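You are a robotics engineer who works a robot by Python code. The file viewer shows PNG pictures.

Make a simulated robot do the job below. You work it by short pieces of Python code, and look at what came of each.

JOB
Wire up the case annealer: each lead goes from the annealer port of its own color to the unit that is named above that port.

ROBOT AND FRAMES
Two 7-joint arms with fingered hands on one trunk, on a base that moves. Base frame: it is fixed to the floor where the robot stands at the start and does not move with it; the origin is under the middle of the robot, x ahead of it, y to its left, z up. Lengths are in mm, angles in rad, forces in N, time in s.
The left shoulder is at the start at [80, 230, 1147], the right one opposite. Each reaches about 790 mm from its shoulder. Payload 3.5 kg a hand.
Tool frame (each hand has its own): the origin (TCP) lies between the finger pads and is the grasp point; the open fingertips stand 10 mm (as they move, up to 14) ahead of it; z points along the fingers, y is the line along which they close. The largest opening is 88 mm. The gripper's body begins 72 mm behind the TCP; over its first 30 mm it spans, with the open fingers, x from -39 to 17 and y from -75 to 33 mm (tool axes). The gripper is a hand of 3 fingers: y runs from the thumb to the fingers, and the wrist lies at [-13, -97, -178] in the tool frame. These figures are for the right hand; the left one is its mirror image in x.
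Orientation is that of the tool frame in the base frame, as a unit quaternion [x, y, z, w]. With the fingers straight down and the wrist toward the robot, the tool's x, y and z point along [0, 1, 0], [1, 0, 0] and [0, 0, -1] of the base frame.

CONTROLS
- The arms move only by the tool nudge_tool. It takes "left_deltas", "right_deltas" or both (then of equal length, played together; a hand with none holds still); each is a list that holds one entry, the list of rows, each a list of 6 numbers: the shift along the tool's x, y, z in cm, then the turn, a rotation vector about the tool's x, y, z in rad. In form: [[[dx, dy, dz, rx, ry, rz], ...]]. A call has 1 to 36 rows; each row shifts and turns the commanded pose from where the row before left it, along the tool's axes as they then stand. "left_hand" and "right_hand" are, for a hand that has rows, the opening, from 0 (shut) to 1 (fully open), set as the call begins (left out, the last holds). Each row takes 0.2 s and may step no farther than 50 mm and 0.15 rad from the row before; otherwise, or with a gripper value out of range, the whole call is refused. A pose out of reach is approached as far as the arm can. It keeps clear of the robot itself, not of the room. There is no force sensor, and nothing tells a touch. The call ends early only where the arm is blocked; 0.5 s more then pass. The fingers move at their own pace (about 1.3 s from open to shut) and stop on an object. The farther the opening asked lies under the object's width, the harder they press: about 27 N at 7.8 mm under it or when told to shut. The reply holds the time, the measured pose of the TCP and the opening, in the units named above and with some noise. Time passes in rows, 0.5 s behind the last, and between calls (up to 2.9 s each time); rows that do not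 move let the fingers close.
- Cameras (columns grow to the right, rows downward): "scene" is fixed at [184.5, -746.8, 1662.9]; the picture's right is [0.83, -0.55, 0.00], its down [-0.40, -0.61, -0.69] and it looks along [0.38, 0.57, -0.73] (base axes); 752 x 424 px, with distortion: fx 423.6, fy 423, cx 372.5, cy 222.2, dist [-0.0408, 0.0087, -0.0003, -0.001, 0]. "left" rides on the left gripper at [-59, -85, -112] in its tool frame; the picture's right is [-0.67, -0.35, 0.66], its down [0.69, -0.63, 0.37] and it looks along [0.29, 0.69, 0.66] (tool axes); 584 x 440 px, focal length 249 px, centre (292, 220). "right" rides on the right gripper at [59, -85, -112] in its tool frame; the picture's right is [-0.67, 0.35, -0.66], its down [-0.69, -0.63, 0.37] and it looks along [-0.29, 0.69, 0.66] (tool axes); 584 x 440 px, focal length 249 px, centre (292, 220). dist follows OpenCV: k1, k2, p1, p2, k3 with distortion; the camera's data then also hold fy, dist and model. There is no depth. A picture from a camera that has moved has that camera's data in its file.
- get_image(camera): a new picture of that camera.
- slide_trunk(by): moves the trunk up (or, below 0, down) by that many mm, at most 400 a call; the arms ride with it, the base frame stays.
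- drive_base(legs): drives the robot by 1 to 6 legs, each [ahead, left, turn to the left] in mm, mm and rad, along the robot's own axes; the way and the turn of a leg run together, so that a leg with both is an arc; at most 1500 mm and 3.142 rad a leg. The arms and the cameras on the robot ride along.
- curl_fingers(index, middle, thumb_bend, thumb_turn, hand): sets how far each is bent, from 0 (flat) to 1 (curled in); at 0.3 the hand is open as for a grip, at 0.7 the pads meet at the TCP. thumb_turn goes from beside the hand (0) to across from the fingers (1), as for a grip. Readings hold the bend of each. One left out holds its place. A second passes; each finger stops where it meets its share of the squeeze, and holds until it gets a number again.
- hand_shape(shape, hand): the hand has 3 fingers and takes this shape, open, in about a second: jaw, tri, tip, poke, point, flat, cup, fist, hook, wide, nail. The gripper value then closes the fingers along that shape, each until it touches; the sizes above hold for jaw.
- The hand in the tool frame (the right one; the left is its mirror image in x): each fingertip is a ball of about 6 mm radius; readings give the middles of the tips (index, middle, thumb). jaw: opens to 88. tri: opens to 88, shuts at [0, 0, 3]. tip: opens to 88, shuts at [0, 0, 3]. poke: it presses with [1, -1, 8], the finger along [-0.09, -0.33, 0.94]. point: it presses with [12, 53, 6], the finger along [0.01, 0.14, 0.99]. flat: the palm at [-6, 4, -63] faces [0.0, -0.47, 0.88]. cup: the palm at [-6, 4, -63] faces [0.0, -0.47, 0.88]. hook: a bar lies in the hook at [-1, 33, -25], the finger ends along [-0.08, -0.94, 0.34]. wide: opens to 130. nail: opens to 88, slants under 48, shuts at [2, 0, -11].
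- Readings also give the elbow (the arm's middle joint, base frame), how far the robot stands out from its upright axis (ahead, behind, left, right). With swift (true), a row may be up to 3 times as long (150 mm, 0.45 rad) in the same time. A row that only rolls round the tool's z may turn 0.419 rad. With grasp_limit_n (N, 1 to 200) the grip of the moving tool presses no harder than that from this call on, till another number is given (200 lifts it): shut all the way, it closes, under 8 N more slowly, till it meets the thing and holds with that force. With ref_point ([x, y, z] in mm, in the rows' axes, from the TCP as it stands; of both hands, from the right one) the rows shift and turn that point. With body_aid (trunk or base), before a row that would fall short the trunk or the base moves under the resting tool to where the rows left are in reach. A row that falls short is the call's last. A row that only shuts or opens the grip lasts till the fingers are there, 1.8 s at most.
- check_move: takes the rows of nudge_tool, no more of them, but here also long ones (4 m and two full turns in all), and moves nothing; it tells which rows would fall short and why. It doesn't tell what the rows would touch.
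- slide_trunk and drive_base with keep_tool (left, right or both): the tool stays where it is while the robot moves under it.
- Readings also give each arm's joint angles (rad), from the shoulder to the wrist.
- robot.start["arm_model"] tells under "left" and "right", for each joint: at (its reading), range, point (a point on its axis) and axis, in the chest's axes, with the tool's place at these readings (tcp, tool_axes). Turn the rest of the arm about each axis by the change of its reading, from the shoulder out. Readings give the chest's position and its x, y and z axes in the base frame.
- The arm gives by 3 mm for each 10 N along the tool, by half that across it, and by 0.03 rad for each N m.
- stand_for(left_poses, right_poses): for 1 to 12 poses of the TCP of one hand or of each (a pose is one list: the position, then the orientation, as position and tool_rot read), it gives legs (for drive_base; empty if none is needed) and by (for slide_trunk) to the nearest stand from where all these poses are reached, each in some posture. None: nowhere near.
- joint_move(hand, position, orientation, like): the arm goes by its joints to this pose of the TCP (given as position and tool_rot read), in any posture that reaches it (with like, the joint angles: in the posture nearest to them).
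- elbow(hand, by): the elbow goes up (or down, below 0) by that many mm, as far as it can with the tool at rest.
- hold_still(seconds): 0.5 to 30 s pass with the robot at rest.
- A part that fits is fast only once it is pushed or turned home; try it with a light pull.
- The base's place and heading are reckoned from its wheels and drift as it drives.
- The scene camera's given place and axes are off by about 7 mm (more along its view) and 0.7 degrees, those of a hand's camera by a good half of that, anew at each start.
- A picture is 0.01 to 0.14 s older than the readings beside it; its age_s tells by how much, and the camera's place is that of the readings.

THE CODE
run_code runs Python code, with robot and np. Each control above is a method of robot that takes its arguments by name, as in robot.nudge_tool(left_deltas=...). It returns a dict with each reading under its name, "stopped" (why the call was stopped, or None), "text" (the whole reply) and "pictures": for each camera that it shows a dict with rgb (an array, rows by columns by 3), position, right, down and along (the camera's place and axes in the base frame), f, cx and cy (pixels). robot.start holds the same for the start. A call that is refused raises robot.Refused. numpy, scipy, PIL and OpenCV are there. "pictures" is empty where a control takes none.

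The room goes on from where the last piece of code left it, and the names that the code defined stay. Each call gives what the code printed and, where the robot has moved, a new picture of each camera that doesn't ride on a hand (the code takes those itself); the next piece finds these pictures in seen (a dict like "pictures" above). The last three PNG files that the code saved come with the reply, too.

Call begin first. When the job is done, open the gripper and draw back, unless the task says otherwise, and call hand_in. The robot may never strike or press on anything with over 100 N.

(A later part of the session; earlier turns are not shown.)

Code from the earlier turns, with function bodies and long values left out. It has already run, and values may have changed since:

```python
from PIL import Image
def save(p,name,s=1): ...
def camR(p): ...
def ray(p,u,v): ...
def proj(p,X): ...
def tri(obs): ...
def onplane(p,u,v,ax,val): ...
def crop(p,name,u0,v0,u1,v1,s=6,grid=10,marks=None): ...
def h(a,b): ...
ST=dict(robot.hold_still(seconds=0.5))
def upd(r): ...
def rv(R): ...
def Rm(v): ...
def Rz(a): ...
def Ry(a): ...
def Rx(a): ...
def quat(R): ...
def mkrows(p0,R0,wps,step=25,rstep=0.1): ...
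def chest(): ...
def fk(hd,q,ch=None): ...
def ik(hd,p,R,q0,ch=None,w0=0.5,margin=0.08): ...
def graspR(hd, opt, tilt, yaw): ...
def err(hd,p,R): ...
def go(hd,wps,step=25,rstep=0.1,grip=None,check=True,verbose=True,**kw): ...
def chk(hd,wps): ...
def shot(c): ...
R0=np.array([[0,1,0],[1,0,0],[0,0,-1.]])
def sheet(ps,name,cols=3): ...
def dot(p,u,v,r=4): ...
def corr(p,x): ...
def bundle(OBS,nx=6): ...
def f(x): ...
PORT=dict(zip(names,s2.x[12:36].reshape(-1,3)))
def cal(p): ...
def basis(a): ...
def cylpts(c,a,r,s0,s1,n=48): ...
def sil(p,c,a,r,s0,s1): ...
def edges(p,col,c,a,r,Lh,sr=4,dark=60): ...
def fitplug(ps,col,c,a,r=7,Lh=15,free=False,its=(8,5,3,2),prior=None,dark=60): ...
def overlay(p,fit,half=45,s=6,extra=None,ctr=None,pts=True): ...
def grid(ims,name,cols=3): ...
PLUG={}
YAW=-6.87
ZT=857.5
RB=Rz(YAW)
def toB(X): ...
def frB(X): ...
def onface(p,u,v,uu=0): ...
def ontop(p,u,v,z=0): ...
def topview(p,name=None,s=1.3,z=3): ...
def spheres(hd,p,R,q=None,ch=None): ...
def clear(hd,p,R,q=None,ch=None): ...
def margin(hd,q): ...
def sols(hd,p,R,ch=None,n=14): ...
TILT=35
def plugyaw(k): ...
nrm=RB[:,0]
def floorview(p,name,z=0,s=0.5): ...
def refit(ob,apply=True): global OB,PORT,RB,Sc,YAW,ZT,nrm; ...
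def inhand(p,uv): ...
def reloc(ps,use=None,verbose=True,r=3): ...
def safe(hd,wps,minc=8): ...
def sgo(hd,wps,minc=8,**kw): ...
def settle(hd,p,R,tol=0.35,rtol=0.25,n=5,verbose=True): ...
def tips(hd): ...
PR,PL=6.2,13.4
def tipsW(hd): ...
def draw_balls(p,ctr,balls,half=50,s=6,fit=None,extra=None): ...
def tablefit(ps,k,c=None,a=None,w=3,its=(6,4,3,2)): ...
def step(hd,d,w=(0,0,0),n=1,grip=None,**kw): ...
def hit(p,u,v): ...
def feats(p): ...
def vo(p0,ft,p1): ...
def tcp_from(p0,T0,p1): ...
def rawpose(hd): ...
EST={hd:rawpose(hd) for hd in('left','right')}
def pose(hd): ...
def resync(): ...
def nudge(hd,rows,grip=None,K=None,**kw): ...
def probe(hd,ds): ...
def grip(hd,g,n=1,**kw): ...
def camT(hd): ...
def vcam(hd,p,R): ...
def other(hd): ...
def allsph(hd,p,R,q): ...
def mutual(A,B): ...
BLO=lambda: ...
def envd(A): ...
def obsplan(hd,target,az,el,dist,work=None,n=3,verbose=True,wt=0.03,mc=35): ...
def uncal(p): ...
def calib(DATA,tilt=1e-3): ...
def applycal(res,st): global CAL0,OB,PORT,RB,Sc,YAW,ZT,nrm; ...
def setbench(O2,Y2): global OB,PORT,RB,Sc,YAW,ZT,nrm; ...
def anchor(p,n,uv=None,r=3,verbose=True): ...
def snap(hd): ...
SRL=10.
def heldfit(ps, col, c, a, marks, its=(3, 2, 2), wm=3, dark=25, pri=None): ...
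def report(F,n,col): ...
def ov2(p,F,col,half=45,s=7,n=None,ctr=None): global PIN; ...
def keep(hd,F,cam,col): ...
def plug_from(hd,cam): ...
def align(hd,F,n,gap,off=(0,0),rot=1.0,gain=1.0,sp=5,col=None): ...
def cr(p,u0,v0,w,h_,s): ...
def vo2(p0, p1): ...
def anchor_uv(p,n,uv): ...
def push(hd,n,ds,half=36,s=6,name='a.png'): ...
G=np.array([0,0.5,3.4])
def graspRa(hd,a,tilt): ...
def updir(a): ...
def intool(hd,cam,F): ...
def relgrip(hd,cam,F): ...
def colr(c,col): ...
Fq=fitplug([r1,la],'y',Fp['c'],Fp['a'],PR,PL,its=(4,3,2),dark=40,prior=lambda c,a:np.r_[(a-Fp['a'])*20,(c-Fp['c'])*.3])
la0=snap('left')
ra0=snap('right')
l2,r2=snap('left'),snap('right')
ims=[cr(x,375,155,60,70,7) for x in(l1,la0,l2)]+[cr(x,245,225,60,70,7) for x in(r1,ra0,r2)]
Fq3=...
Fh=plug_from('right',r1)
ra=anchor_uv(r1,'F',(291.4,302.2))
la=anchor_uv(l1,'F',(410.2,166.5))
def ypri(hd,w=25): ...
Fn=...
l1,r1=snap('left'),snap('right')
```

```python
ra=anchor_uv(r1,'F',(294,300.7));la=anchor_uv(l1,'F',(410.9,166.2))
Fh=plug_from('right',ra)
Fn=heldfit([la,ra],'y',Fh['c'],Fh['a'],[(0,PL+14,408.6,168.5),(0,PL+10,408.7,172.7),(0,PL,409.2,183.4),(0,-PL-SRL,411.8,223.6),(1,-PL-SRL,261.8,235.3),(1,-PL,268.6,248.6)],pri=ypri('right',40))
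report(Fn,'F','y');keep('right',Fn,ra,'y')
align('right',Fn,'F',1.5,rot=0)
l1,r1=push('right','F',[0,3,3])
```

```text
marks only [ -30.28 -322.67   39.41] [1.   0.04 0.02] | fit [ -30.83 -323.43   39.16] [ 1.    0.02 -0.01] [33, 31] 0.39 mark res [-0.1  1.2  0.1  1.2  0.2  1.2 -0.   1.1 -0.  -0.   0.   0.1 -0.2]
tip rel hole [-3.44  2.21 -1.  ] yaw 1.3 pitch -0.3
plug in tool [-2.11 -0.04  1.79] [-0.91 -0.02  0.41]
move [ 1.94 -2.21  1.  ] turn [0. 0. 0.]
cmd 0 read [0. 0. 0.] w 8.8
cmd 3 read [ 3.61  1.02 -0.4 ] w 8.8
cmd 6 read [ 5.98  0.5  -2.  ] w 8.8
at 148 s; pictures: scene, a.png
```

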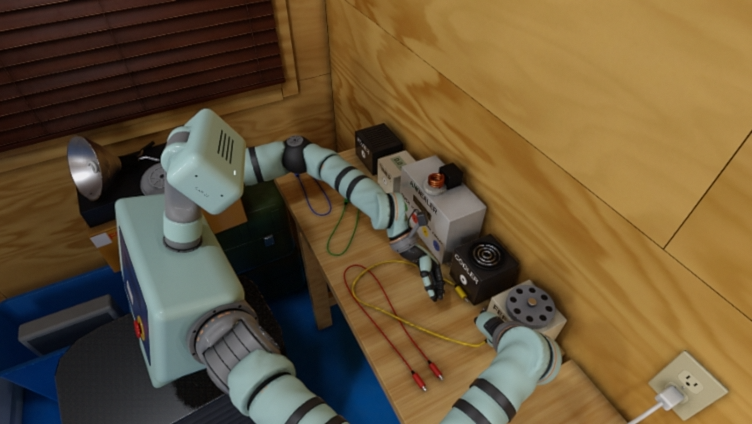

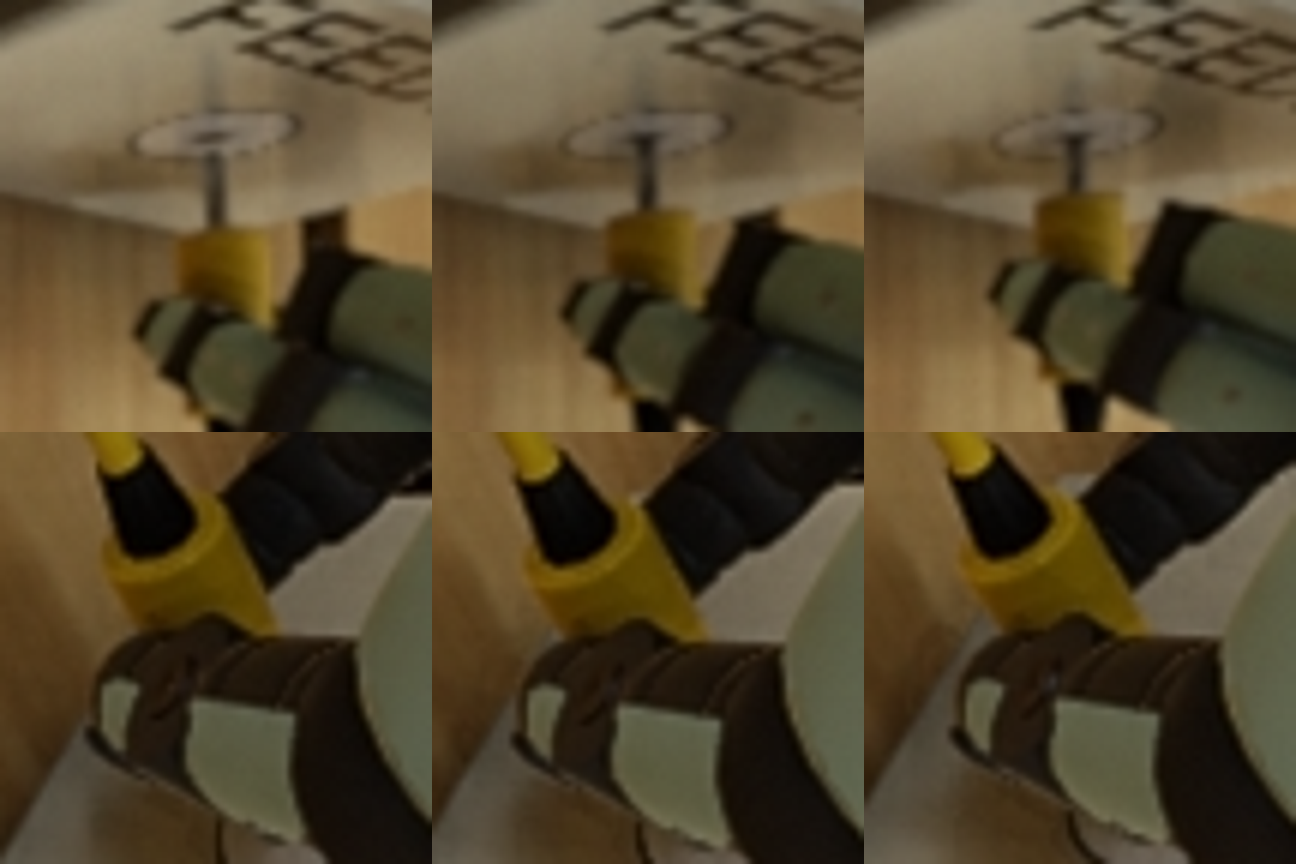

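```python
l1,r1=push('right','F',[2.5,2.5,2.5])
```

```text
cmd 2.5 read [2.21 0.06 2.1 ] w 8.8
cmd 5.0 read [3.82 0.04 2.1 ] w 8.9
cmd 7.5 read [5.48 1.34 2.6 ] w 8.9
at 150 s; pictures: scene, a.png
```

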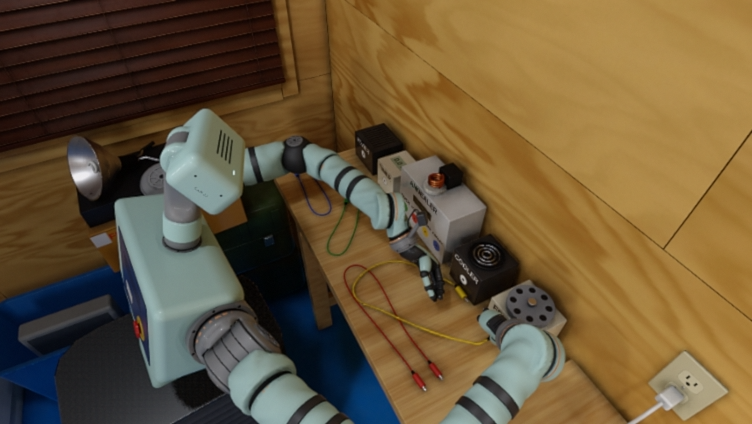

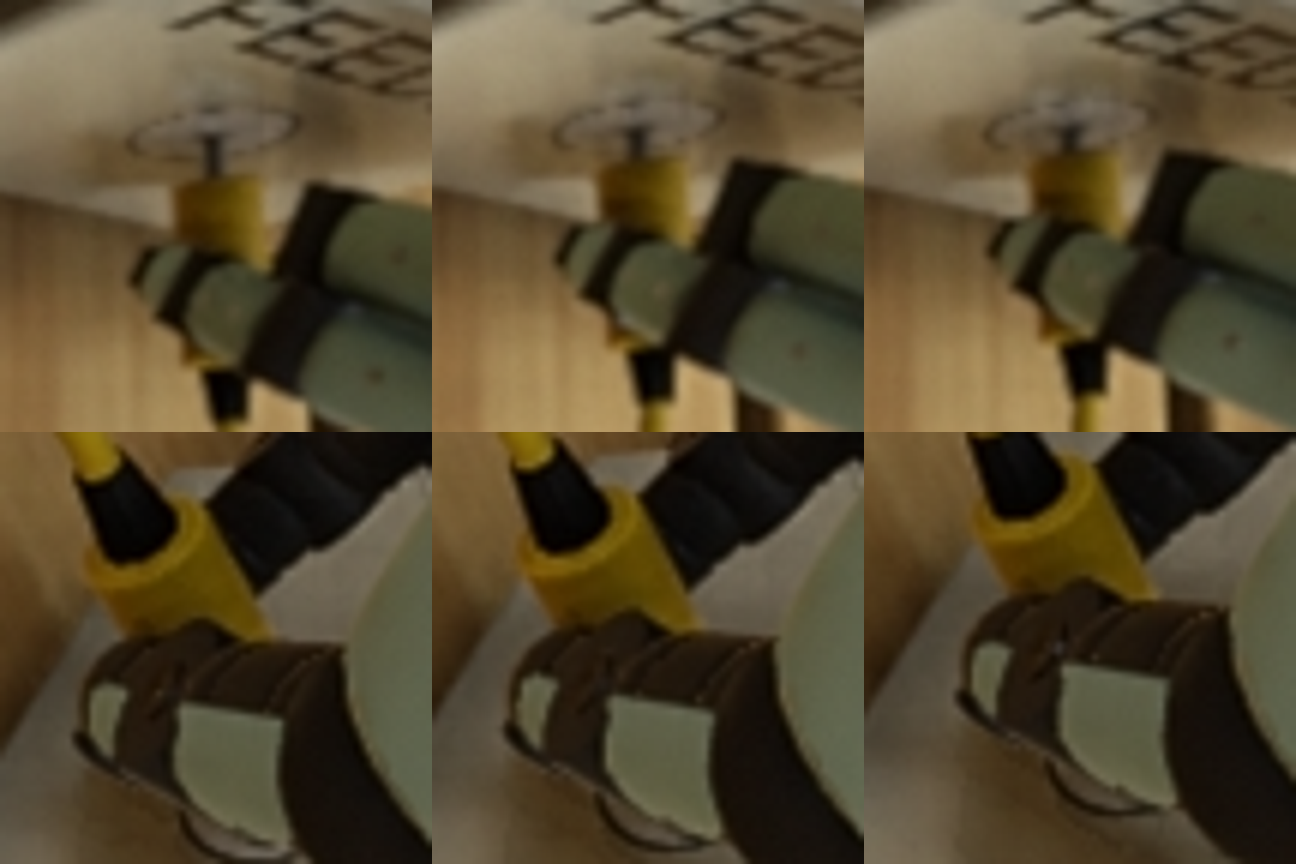

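```python
def push(hd,n,ds,half=30,s=7,name='a.png'):
    o=other(hd);A=[];B=[];p0=rawpose(hd)[0];cum=0;uv=None
    for d in ds:
        if np.any(d):step(hd,nrm*d if np.isscalar(d) else RB@np.array(d,float),n=2,K=0);cum+=d if np.isscalar(d) else d[0]
        a,b=snap(o),snap(hd)
        if uv is None:uv=proj(a,PORT[n]-14*nrm)
        u,v=uv;A.append(cr(a,int(u)-half,int(v)-half,2*half,2*half,s))
        u,v=(275,258) if hd=='right' else (309,258);B.append(cr(b,int(u)-half,int(v)-half,2*half,2*half,s))
        print('cmd',cum,'read',(rawpose(hd)[0]-p0)@RB,'lag',(pose(hd)[0]-rawpose(hd)[0])@RB,'w',ST[hd+'_grip_width'])
    grid(A+B,name,len(A));return a,b
l1,r1=push('right','F',[0,1.5,1.5,1.5])
```

```text
cmd 0 read [0. 0. 0.] lag [ 3.37 -1.37 -0.64] w 8.9
cmd 1.5 read [ 0.2  -0.88 -0.1 ] lag [ 4.66 -0.49 -0.54] w 8.9
cmd 3.0 read [ 2.64 -0.2  -0.8 ] lag [ 3.73 -1.18  0.16] w 9.0
  DEVIATION right [-4.96  3.77  1.44] [-0.09 -0.06  0.24] t: 151.9 left_position: [566.6, -400.7, 918.2] left_tool_rot: [0.432, 0.679, -0.586, 0.096] left_grip_width: 8.3 left_shape: jaw left_bend: [0.66, 0.66, 0.66, 1.0] left_fingertips: [[-4.5, 9.7, 3.9], 
cmd 4.5 read [2.51 1.8  0.8 ] lag [0. 0. 0.] w 9.0
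at 152 s; pictures: scene, a.png
```

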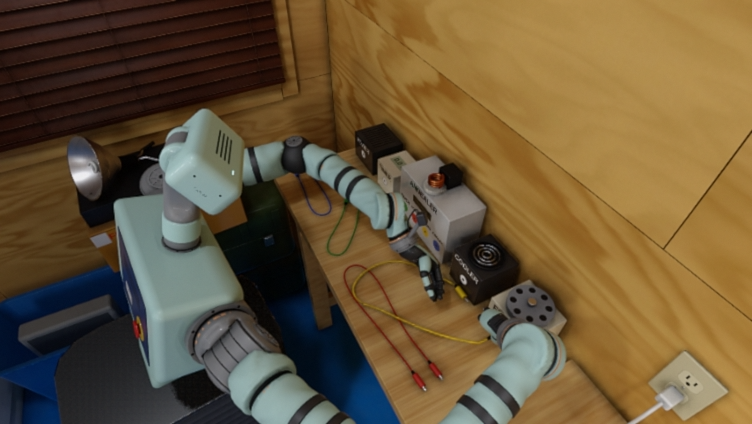

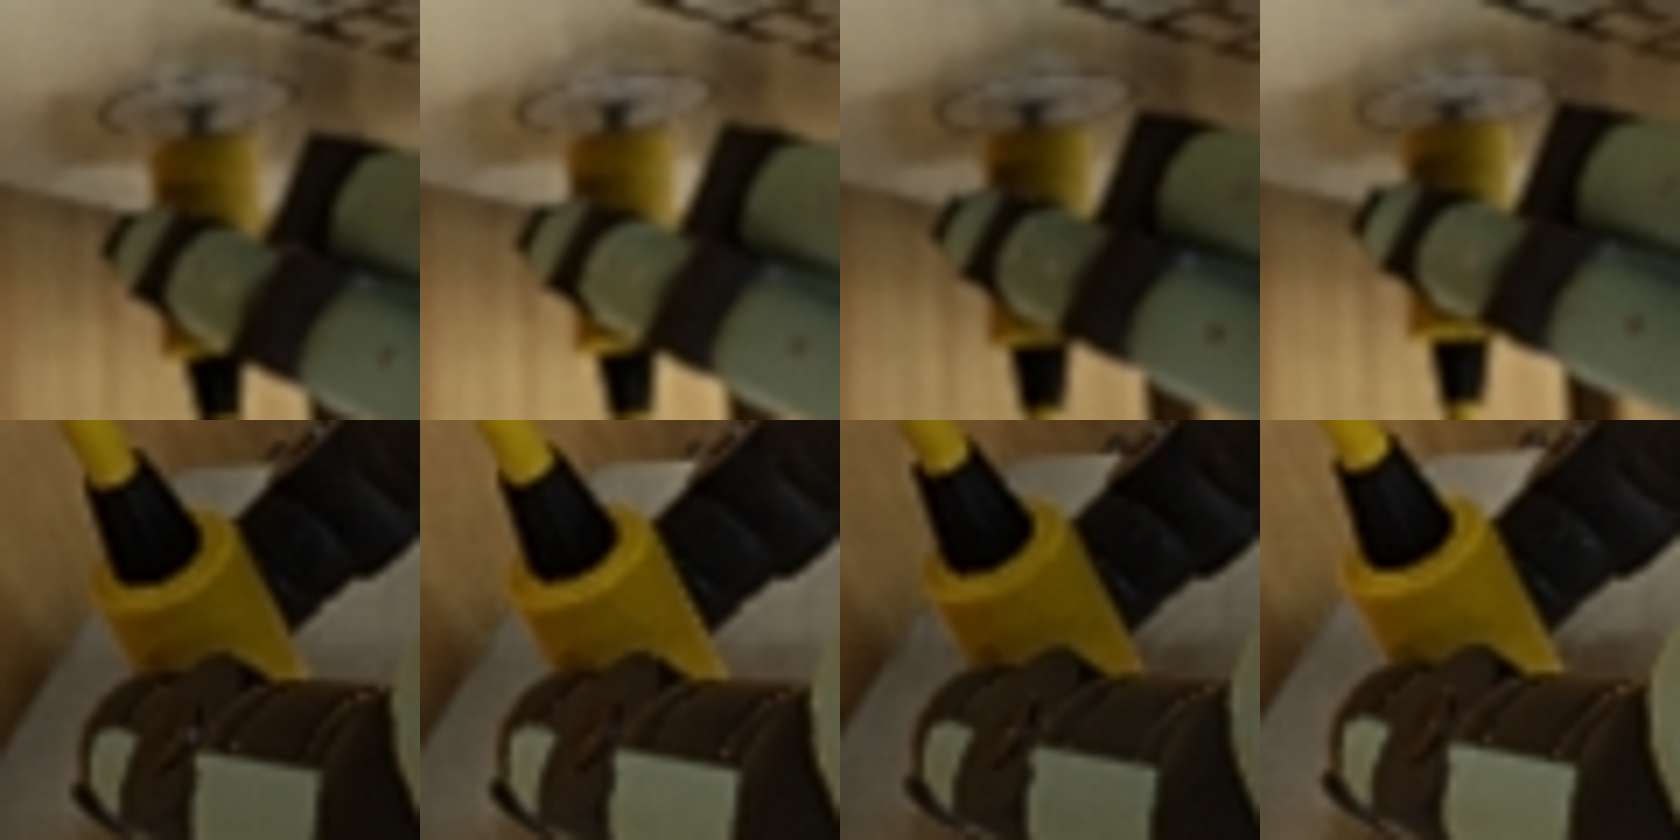

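```python
EST['right']=(EST['right'][0]+np.array([4.96,-3.77,-1.44]),EST['right'][1])
def nudge(hd,rows,grip=None,K=None,**kw):
    r=None
    for i in range(0,len(rows),36):
        rr=rows[i:i+36];a={hd+'_deltas':[rr]}
        if grip is not None and i==0:a[hd+'_hand']=grip
        r=upd(robot.nudge_tool(**a,**kw))
        p,R=pose(hd);L=0
        for x in rr:p=p+R@np.array(x[:3])*10;R=R@Rm(x[3:]);L+=np.linalg.norm(x[:3])*10+np.linalg.norm(x[3:])*200
        pm,Rr=rawpose(hd);k=(0.6 if L>60 else 0.3 if L>0.9 else 0) if K is None else K
        short=np.linalg.norm(pm-p)>(12 if K==0 else 5) or np.linalg.norm(rv(Rr@R.T))>(0.08 if K==0 else 0.03)
        if short or r.get('stopped'):k=1;print('  DEVIATION',hd,pm-p,np.degrees(rv(Rr@R.T)),r['text'][:200].replace('\n',' '))
        EST[hd]=(p+k*(pm-p),Rm(k*rv(Rr@R.T))@R)
        if short or r.get('stopped'):break
    return r
l1,r1=push('right','F',[0,(0.5,1.0,-0.5),1.5,1.5])
```

```text
cmd 0 read [0. 0. 0.] lag [ 5.36 -3.17 -1.44] w 9.0
cmd 0.5 read [ 2.13 -1.87 -1.3 ] lag [ 3.73 -0.3  -0.64] w 9.3
cmd 2.0 read [ 3.38  0.39 -1.5 ] lag [ 3.99 -2.56 -0.44] w 9.3
cmd 3.5 read [ 3.68  0.43 -1.4 ] lag [ 5.19 -2.6  -0.54] w 9.3
at 154 s; pictures: scene, a.png
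```

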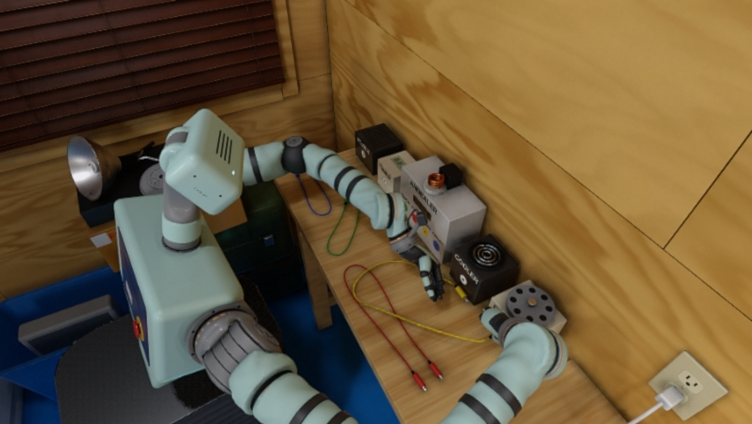

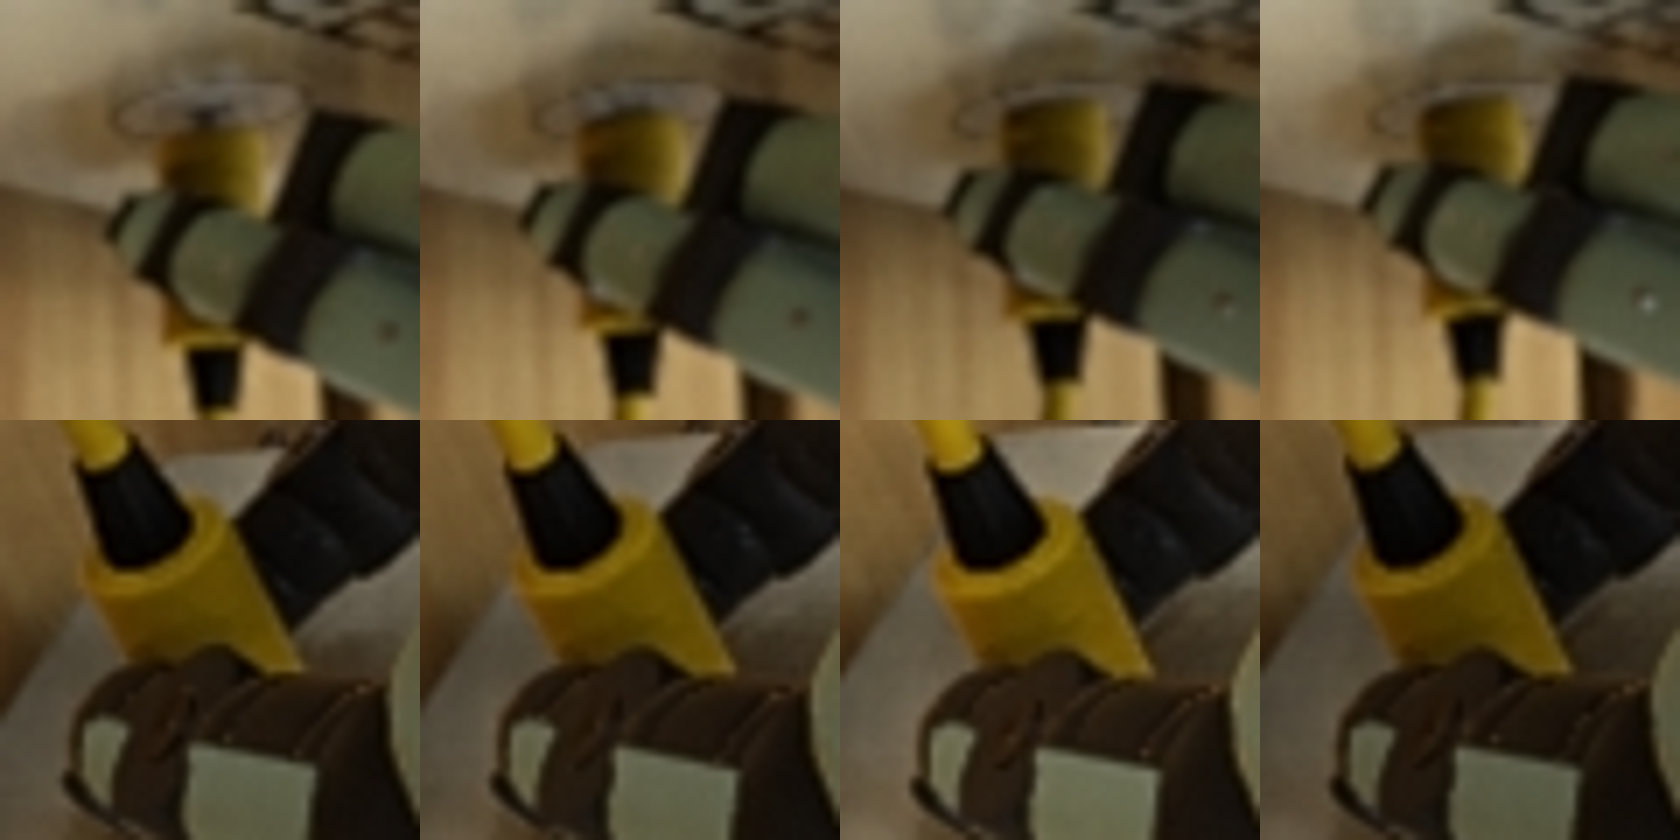

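```python
l1,r1=push('right','F',[1.2,(-4,1.2,0.3),(-2,0.6,0.2),-1.2])
```

```text
cmd 1.2 read [ 1.89 -1.49  0.2 ] lag [ 4.5  -1.11 -0.74] w 9.3
cmd -2.8 read [-0.11 -0.82 -0.3 ] lag [ 2.49 -0.58  0.06] w 9.2
cmd -4.8 read [-1.53 -2.39 -0.4 ] lag [1.92 1.59 0.36] w 9.1
cmd -6.0 read [-1.6 -1.8  0.1] lag [ 0.79  1.   -0.14] w 8.5
at 156 s; pictures: scene, a.png
```

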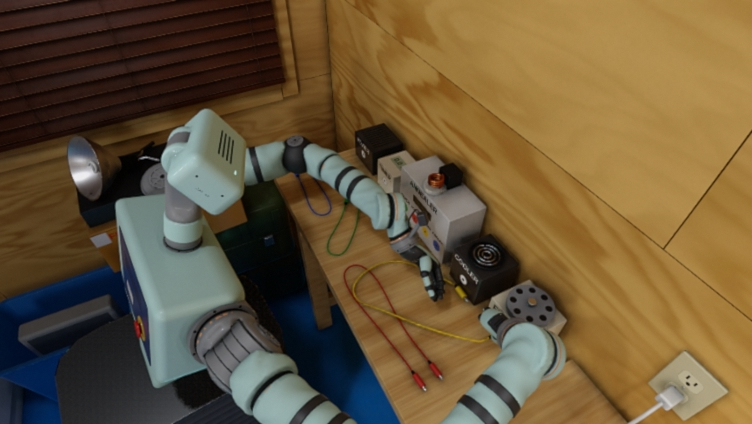

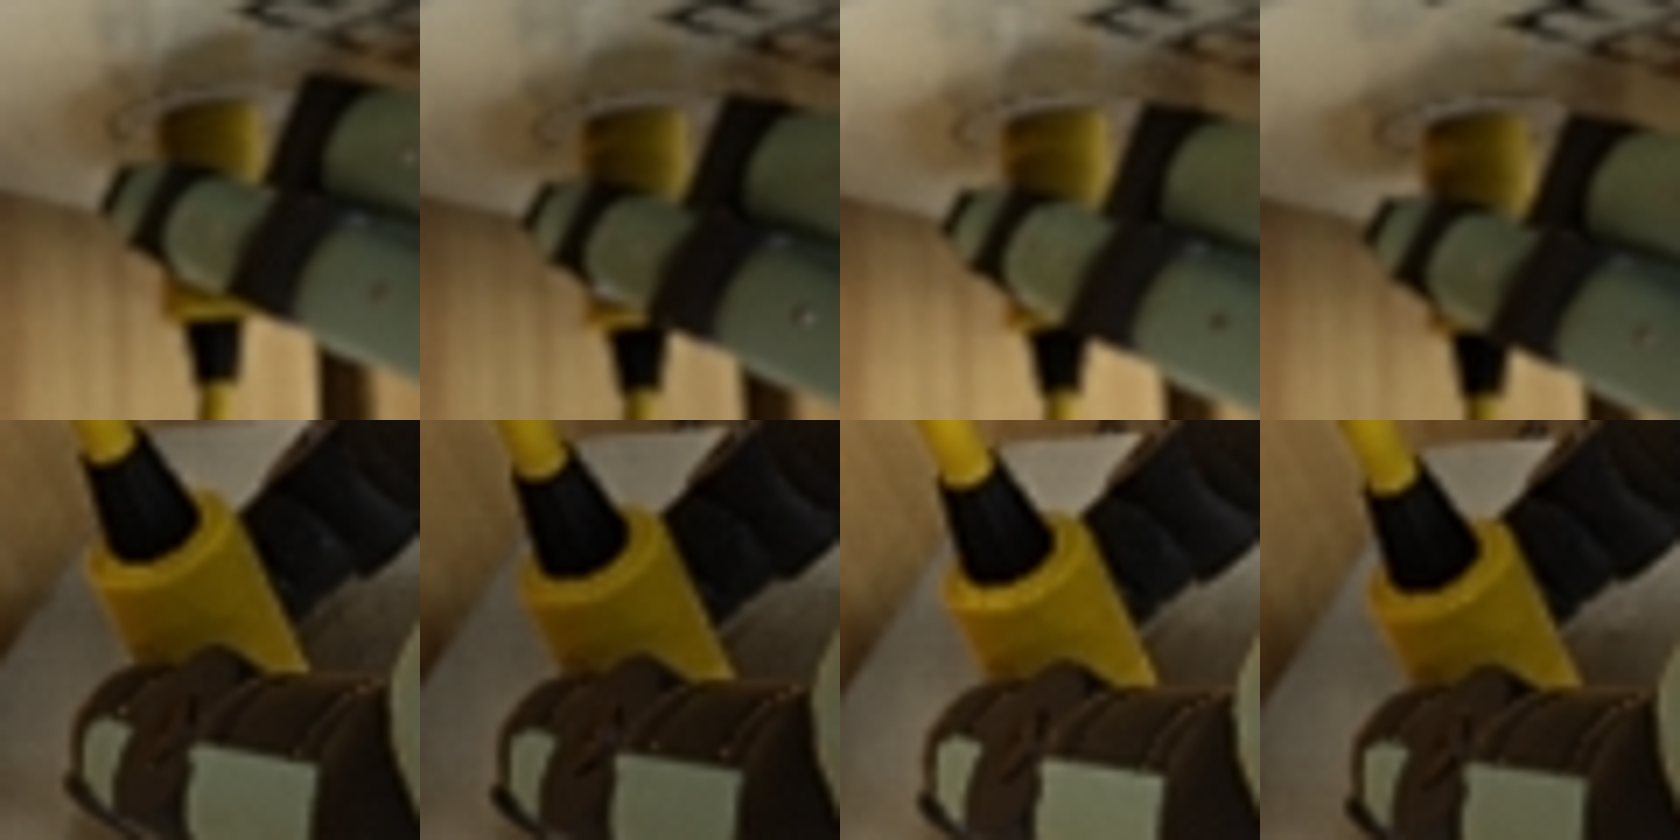

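```python
def release(hd):
    grip(hd,30/88,n=3);step(hd,RB@[-6,0,25],n=4,K=0.8);step(hd,RB@[-25,0,25],n=3,K=0.8)
release('right')
l1,r1=snap('left'),snap('right')
def seated(ps,n,col,show=True,half=40):
    F0=dict(c=PORT[n]-PL*nrm,a=nrm,r=PR,Lh=PL)
    F=fitplug(ps,col,F0['c'],nrm,PR,PL,its=(4,3,2),dark=40,prior=lambda c,a:np.r_[(a-nrm)*30,((c-F0['c'])@RB)[1:]*1]);print('gap',-((F['c']+PL*F['a']-PORT[n])@nrm),'off',((F['c']-F0['c'])@RB)[1:],F['a']@RB,F['n'])
    return [ov2(x,F0,col,half,8,n,F0['c']) for x in ps]
grid(seated([l1,r1],'F','y'),'a.png',2);save(l1,'b.png',2)
```

```text
width 30.7 tips [[-0.4, 21.4, 3.5], [-6.9, -2.3, -40.1], [-0.2, -21.4, 2.3]]
gap 1.0492579800728932 off [-0.13 -0.14] [1.   0.   0.02] [79, 85]
at 161 s; pictures: scene, a.png, b.png
```

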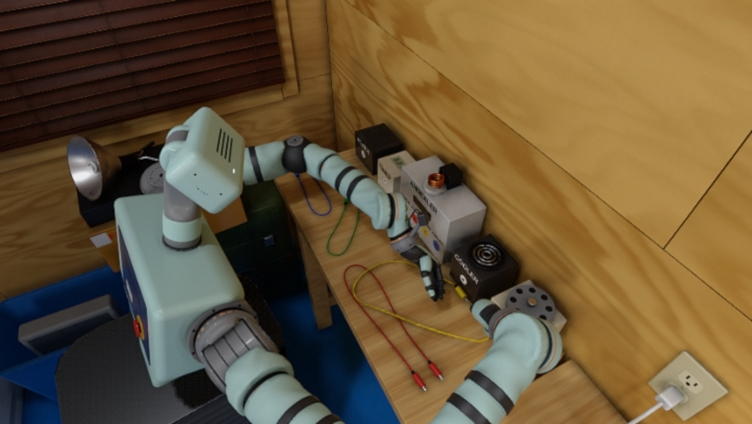

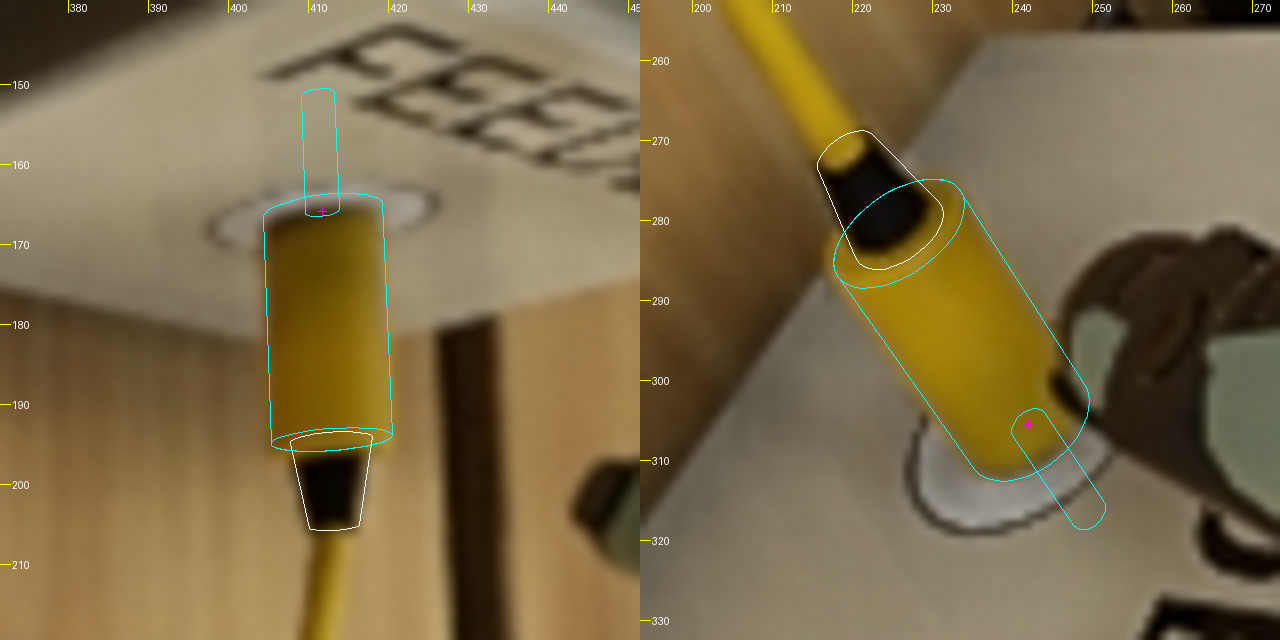

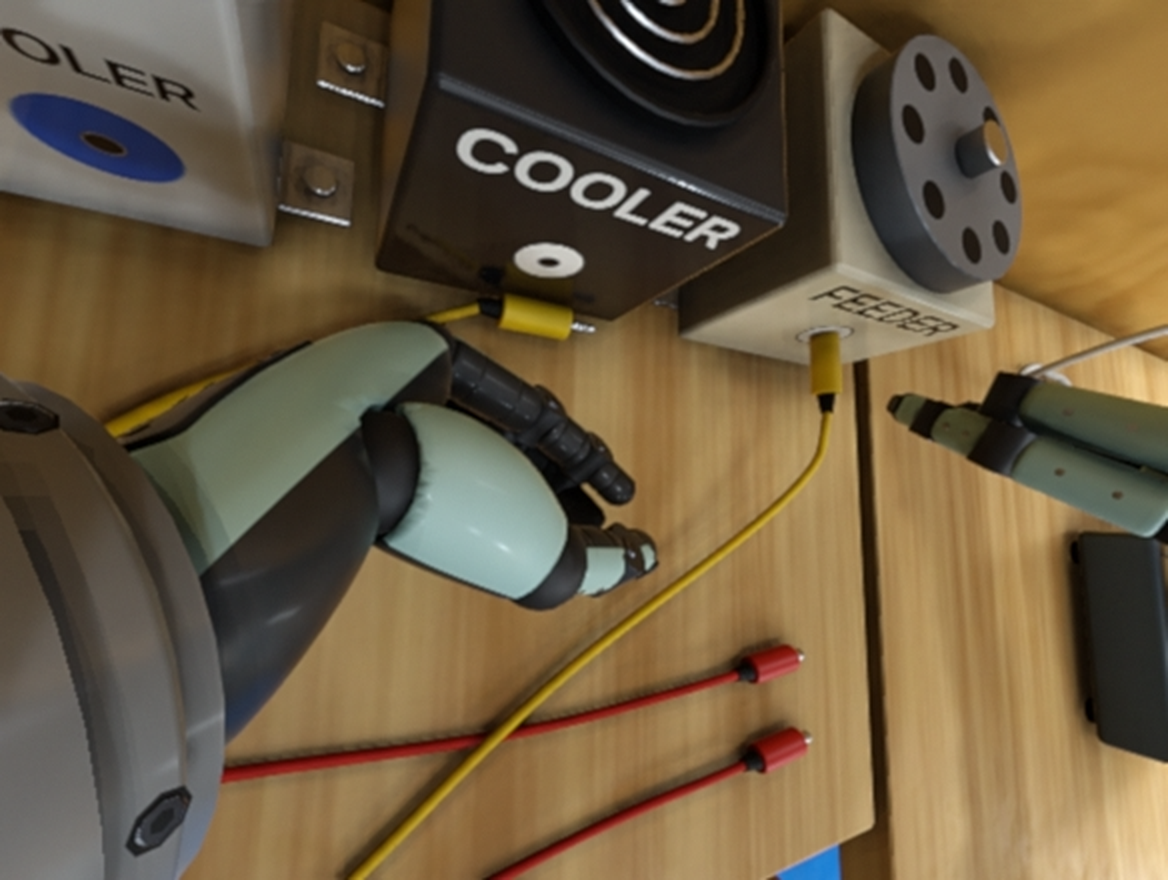

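```python
p,R=pose('left')
sgo('left',[(p+[-10,30,80],R),(frB([-150,130,150]),Rz(-35)@Ry(-15)@R0)])
Ri=graspR('right','B',TILT,YAW)
sgo('right',[(frB([-50,-300,110]),Ri),(frB([-40,-120,90]),Ri)])
l1,r1=snap('left'),snap('right');reloc([l1,r1])
a=topview(l1);b_=topview(r1);Image.fromarray(np.vstack([a,b_])).save('a.png');sheet([l1,r1],'b.png',2)
```

```text
left at [ 540.4   -64.46 1010.32] err [-0.16 -0.99  0.77] [0.13 0.07 0.14] q [2.049, 1.283, -1.121, 2.313, 1.667, -1.319, 1.45]
   clear (np.float64(132.0), 'mid', 'A') elbow [-336.  485.  263.]
right at [ 620.36 -326.01  952.12] err [ 0.24 -0.47 -1.03] [0.07 0.12 0.15] q [1.201, 1.431, -0.449, 2.087, 1.932, -1.234, -0.333]
   clear (np.float64(41.2), 'mid', 'A') elbow [-287. -441.  151.]
[('l', 'P', [-0.3, -0.3]), ('l', 'r', [-0.4, 0.3]), ('l', 'y', [-0.4, 0.6]), ('l', 'b', [-0.5, 0.7]), ('l', 'C', [-0.5, 1.0]), ('r', 'T', [-0.3, -0.2]), ('r', 'g', [-0.5, -0.2]), ('r', 'r', [-0.3, -0.2]), ('r', 'C', [1.9, -2.1])]
at 168 s; pictures: scene, a.png, b.png
```

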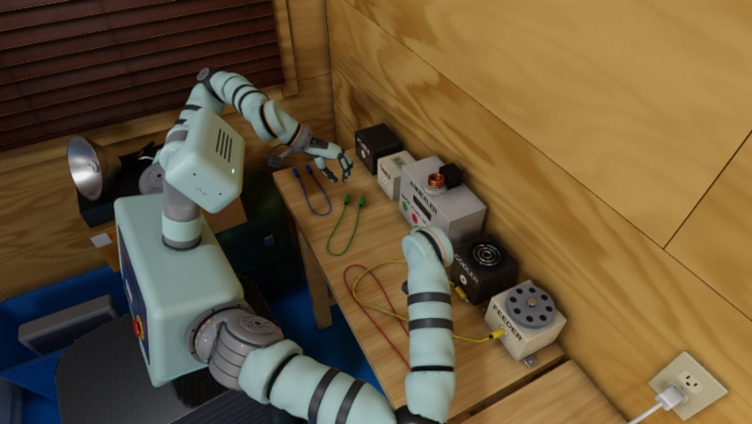

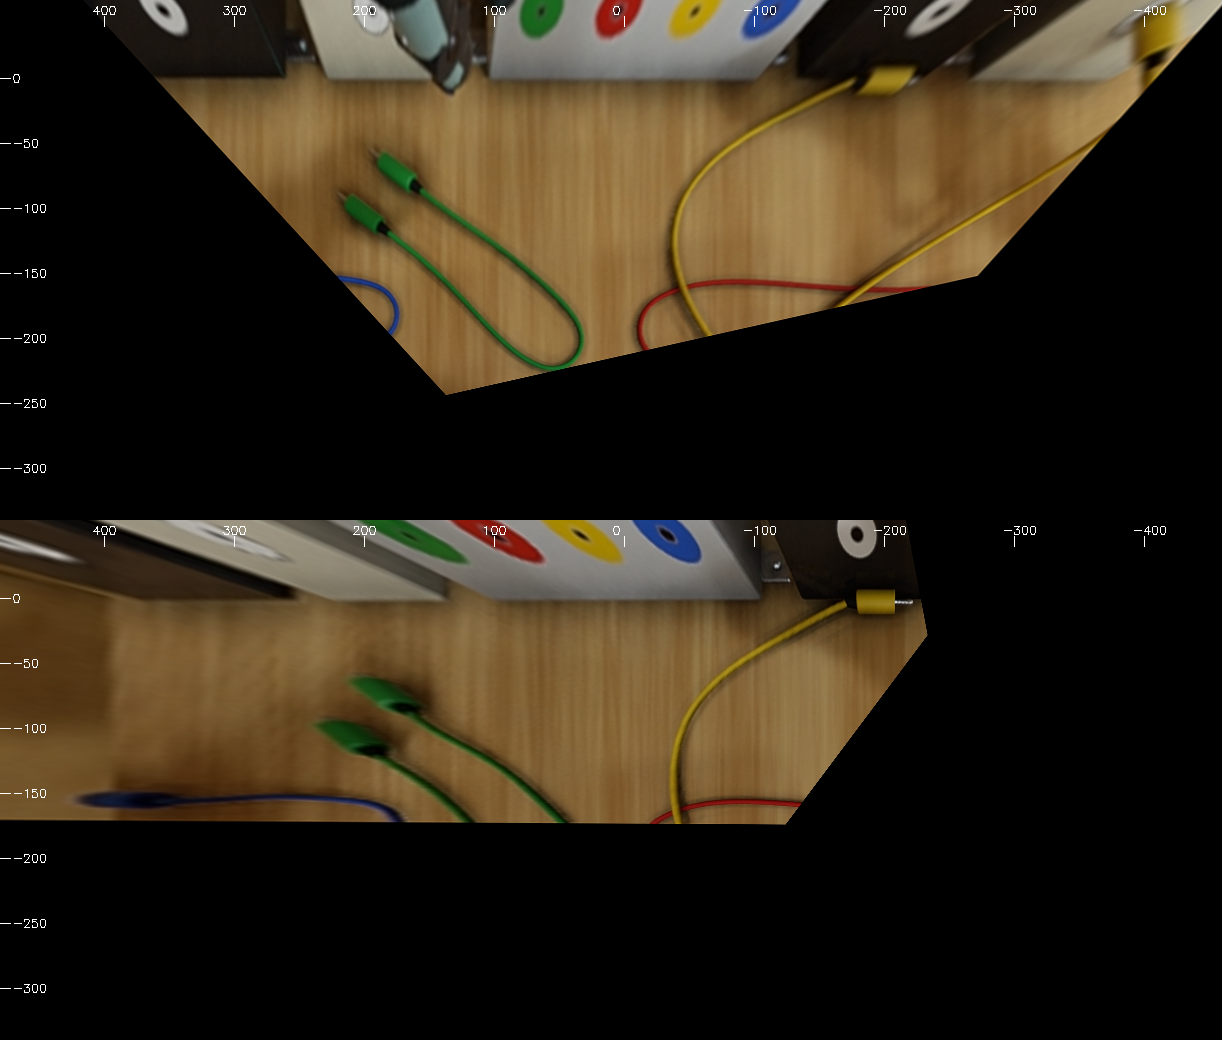

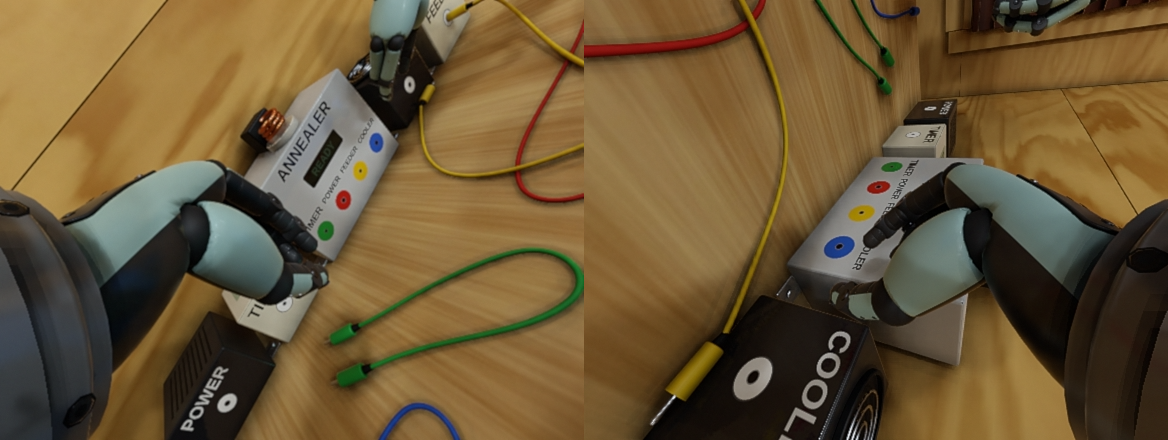

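```python
grip('right',3/88,n=2,grasp_limit_n=8)
tp=frB([-14,-100,7.2])-Ri@G
sgo('right',[(tp+[0,0,40],Ri),(tp,Ri)],step=10)
print(toB(tipsW('right')));A=[snap('left')]
for d in([-45,-8,0],[-40,-15,0]):
    step('right',RB@d,n=8);A.append(snap('left'))
print(toB(tipsW('right')))
Image.fromarray(np.vstack([topview(x)[:380,500:1100] for x in A])).save('a.png');save(snap('right'),'b.png')
```

```text
width 5.1 tips [[1.1, 7.5, 3.7], [-6.9, -2.8, -39.5], [0.0, -6.9, 1.8]]
right at [ 646.12 -310.02  870.61] err [0.62 0.12 0.47] [0.09 0.05 0.08] q [1.089, 1.272, -0.536, 2.039, 1.674, -1.127, -0.386]
   clear (np.float64(17.4), 'mid', 'A') elbow [-272. -427.   98.]
[[ -15.32  -93.2     5.85]
 [ -33.6  -103.41   45.82]
 [ -15.53 -107.6     8.06]]
[[-100.48 -116.83    6.04]
 [-118.64 -126.61   45.63]
 [-100.56 -130.82    7.87]]
at 178 s; pictures: scene, a.png, b.png
```

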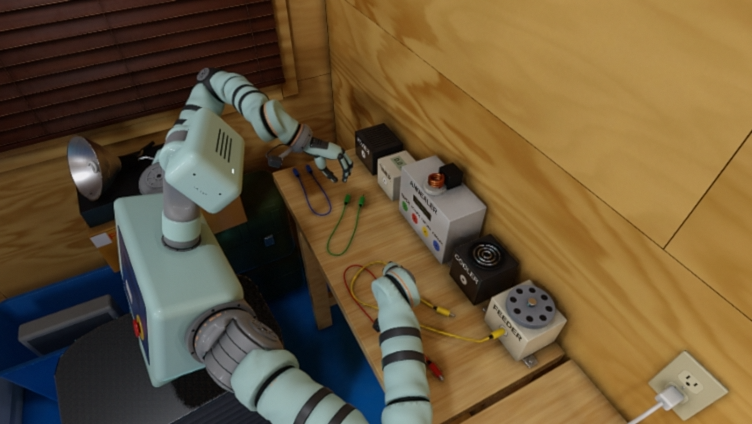

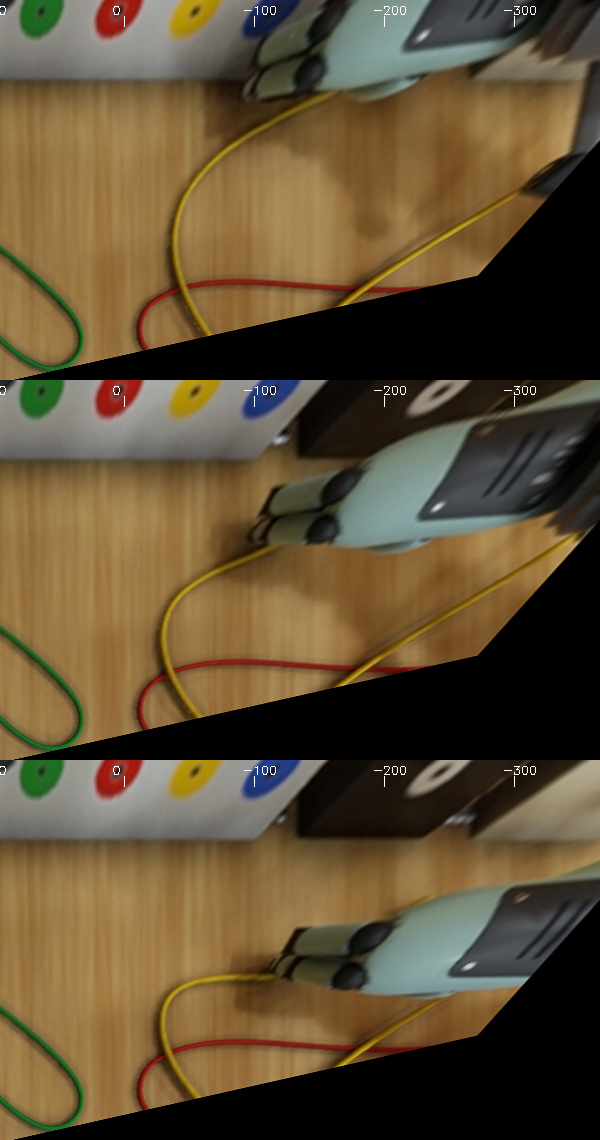

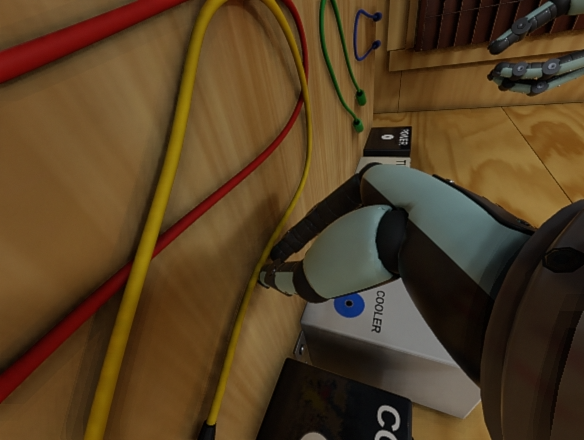

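```python
step('right',RB@[-10,-35,0],n=7)
step('right',RB@[6,0,0],n=2)
step('right',RB@[0,0,70],n=5)
Rg=graspR('right','B',TILT,-75)
sgo('right',(frB([-95,-200,85]),Rg),grip=28/88)
A=[snap('right')];upd(robot.hold_still(seconds=3));A.append(snap('right'))
Image.fromarray(np.vstack([topview(x)[:380,500:1100] for x in A])).save('a.png');save(A[-1],'b.png',2)
```

```text
right at [ 556.41 -399.18  945.44] err [ 0.31 -0.41  0.65] [-0.19 -0.02 -0.05] q [1.525, 1.475, -0.789, 2.421, 1.82, -2.224, 1.531]
   clear (np.float64(68.9), 'idx', 'C') elbow [-279. -428.  199.]
at 189 s; pictures: scene, a.png, b.png
```

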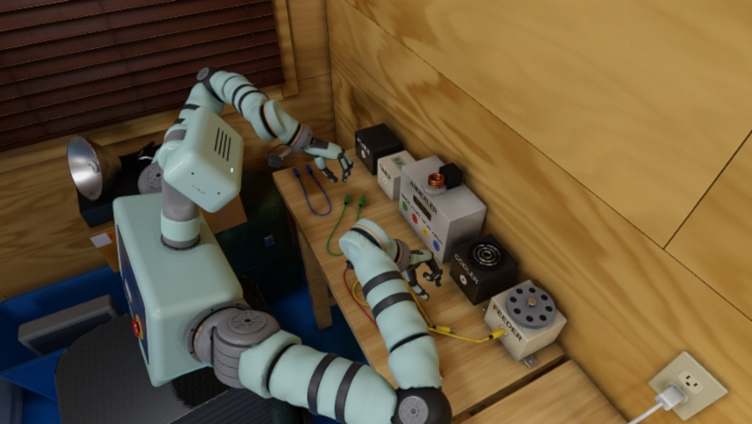

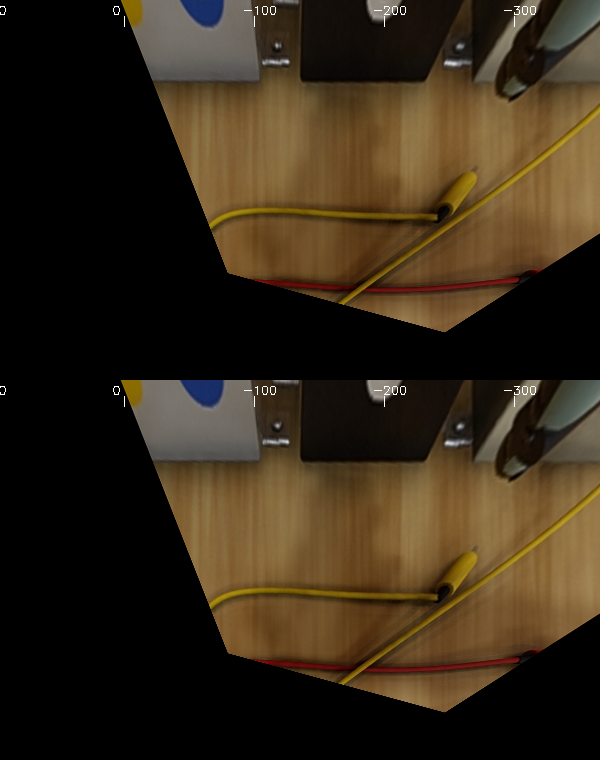

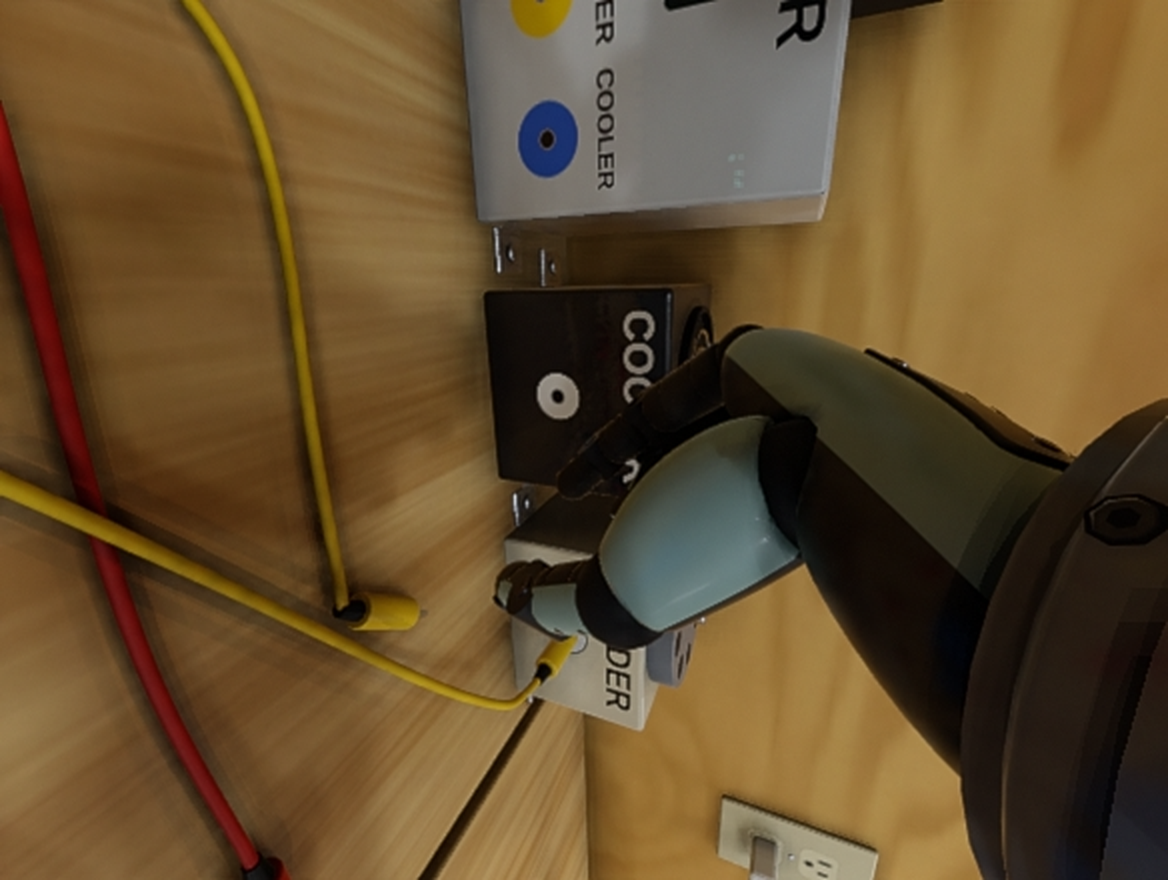

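```python
def seed(p,uv0,uv1):
    a=onplane(p,*uv0,2,ZT+6.2);b=onplane(p,*uv1,2,ZT+6.2);d=(b-a)/np.linalg.norm(b-a);return a+PL*d,d
c,a=seed(A[-1],(180.5,305),(211.5,306));F=tablefit([A[-1]],'y2',c,a);print(toB(F['c']),F['a']@RB,F['n']);PLUG['y2'].update(F)
rA=A[-1]
Rg=graspRa('right',F['a'],33)
sgo('right',(F['c']-Rg@G+[0,0,45],Rg))
rB=snap('right');F=tablefit([rA,rB],'y2');print(toB(F['c']),F['a']@RB,F['n']);PLUG['y2'].update(F)
lB=snap('left')
grid([ov2(x,F,'y',70,5,None,F['c']) for x in(rA,rB)],'a.png',2);save(rB,'b.png',2)
```

```text
[ -92.79 -251.94    6.23] [ 0.8 -0.6  0. ] [61]
right at [ 552.17 -450.75  915.49] err [-0.95  0.22 -0.32] [ 0.15  0.07 -0.07] q [0.951, 2.131, -0.6, 2.396, 1.45, -0.719, 0.332]
   clear (np.float64(67.6), 'idx', 'table') elbow [-428. -465.  288.]
[ -92.71 -252.43    5.67] [ 0.82 -0.58  0.01] [59, 62]
at 190 s; pictures: scene, a.png, b.png
```

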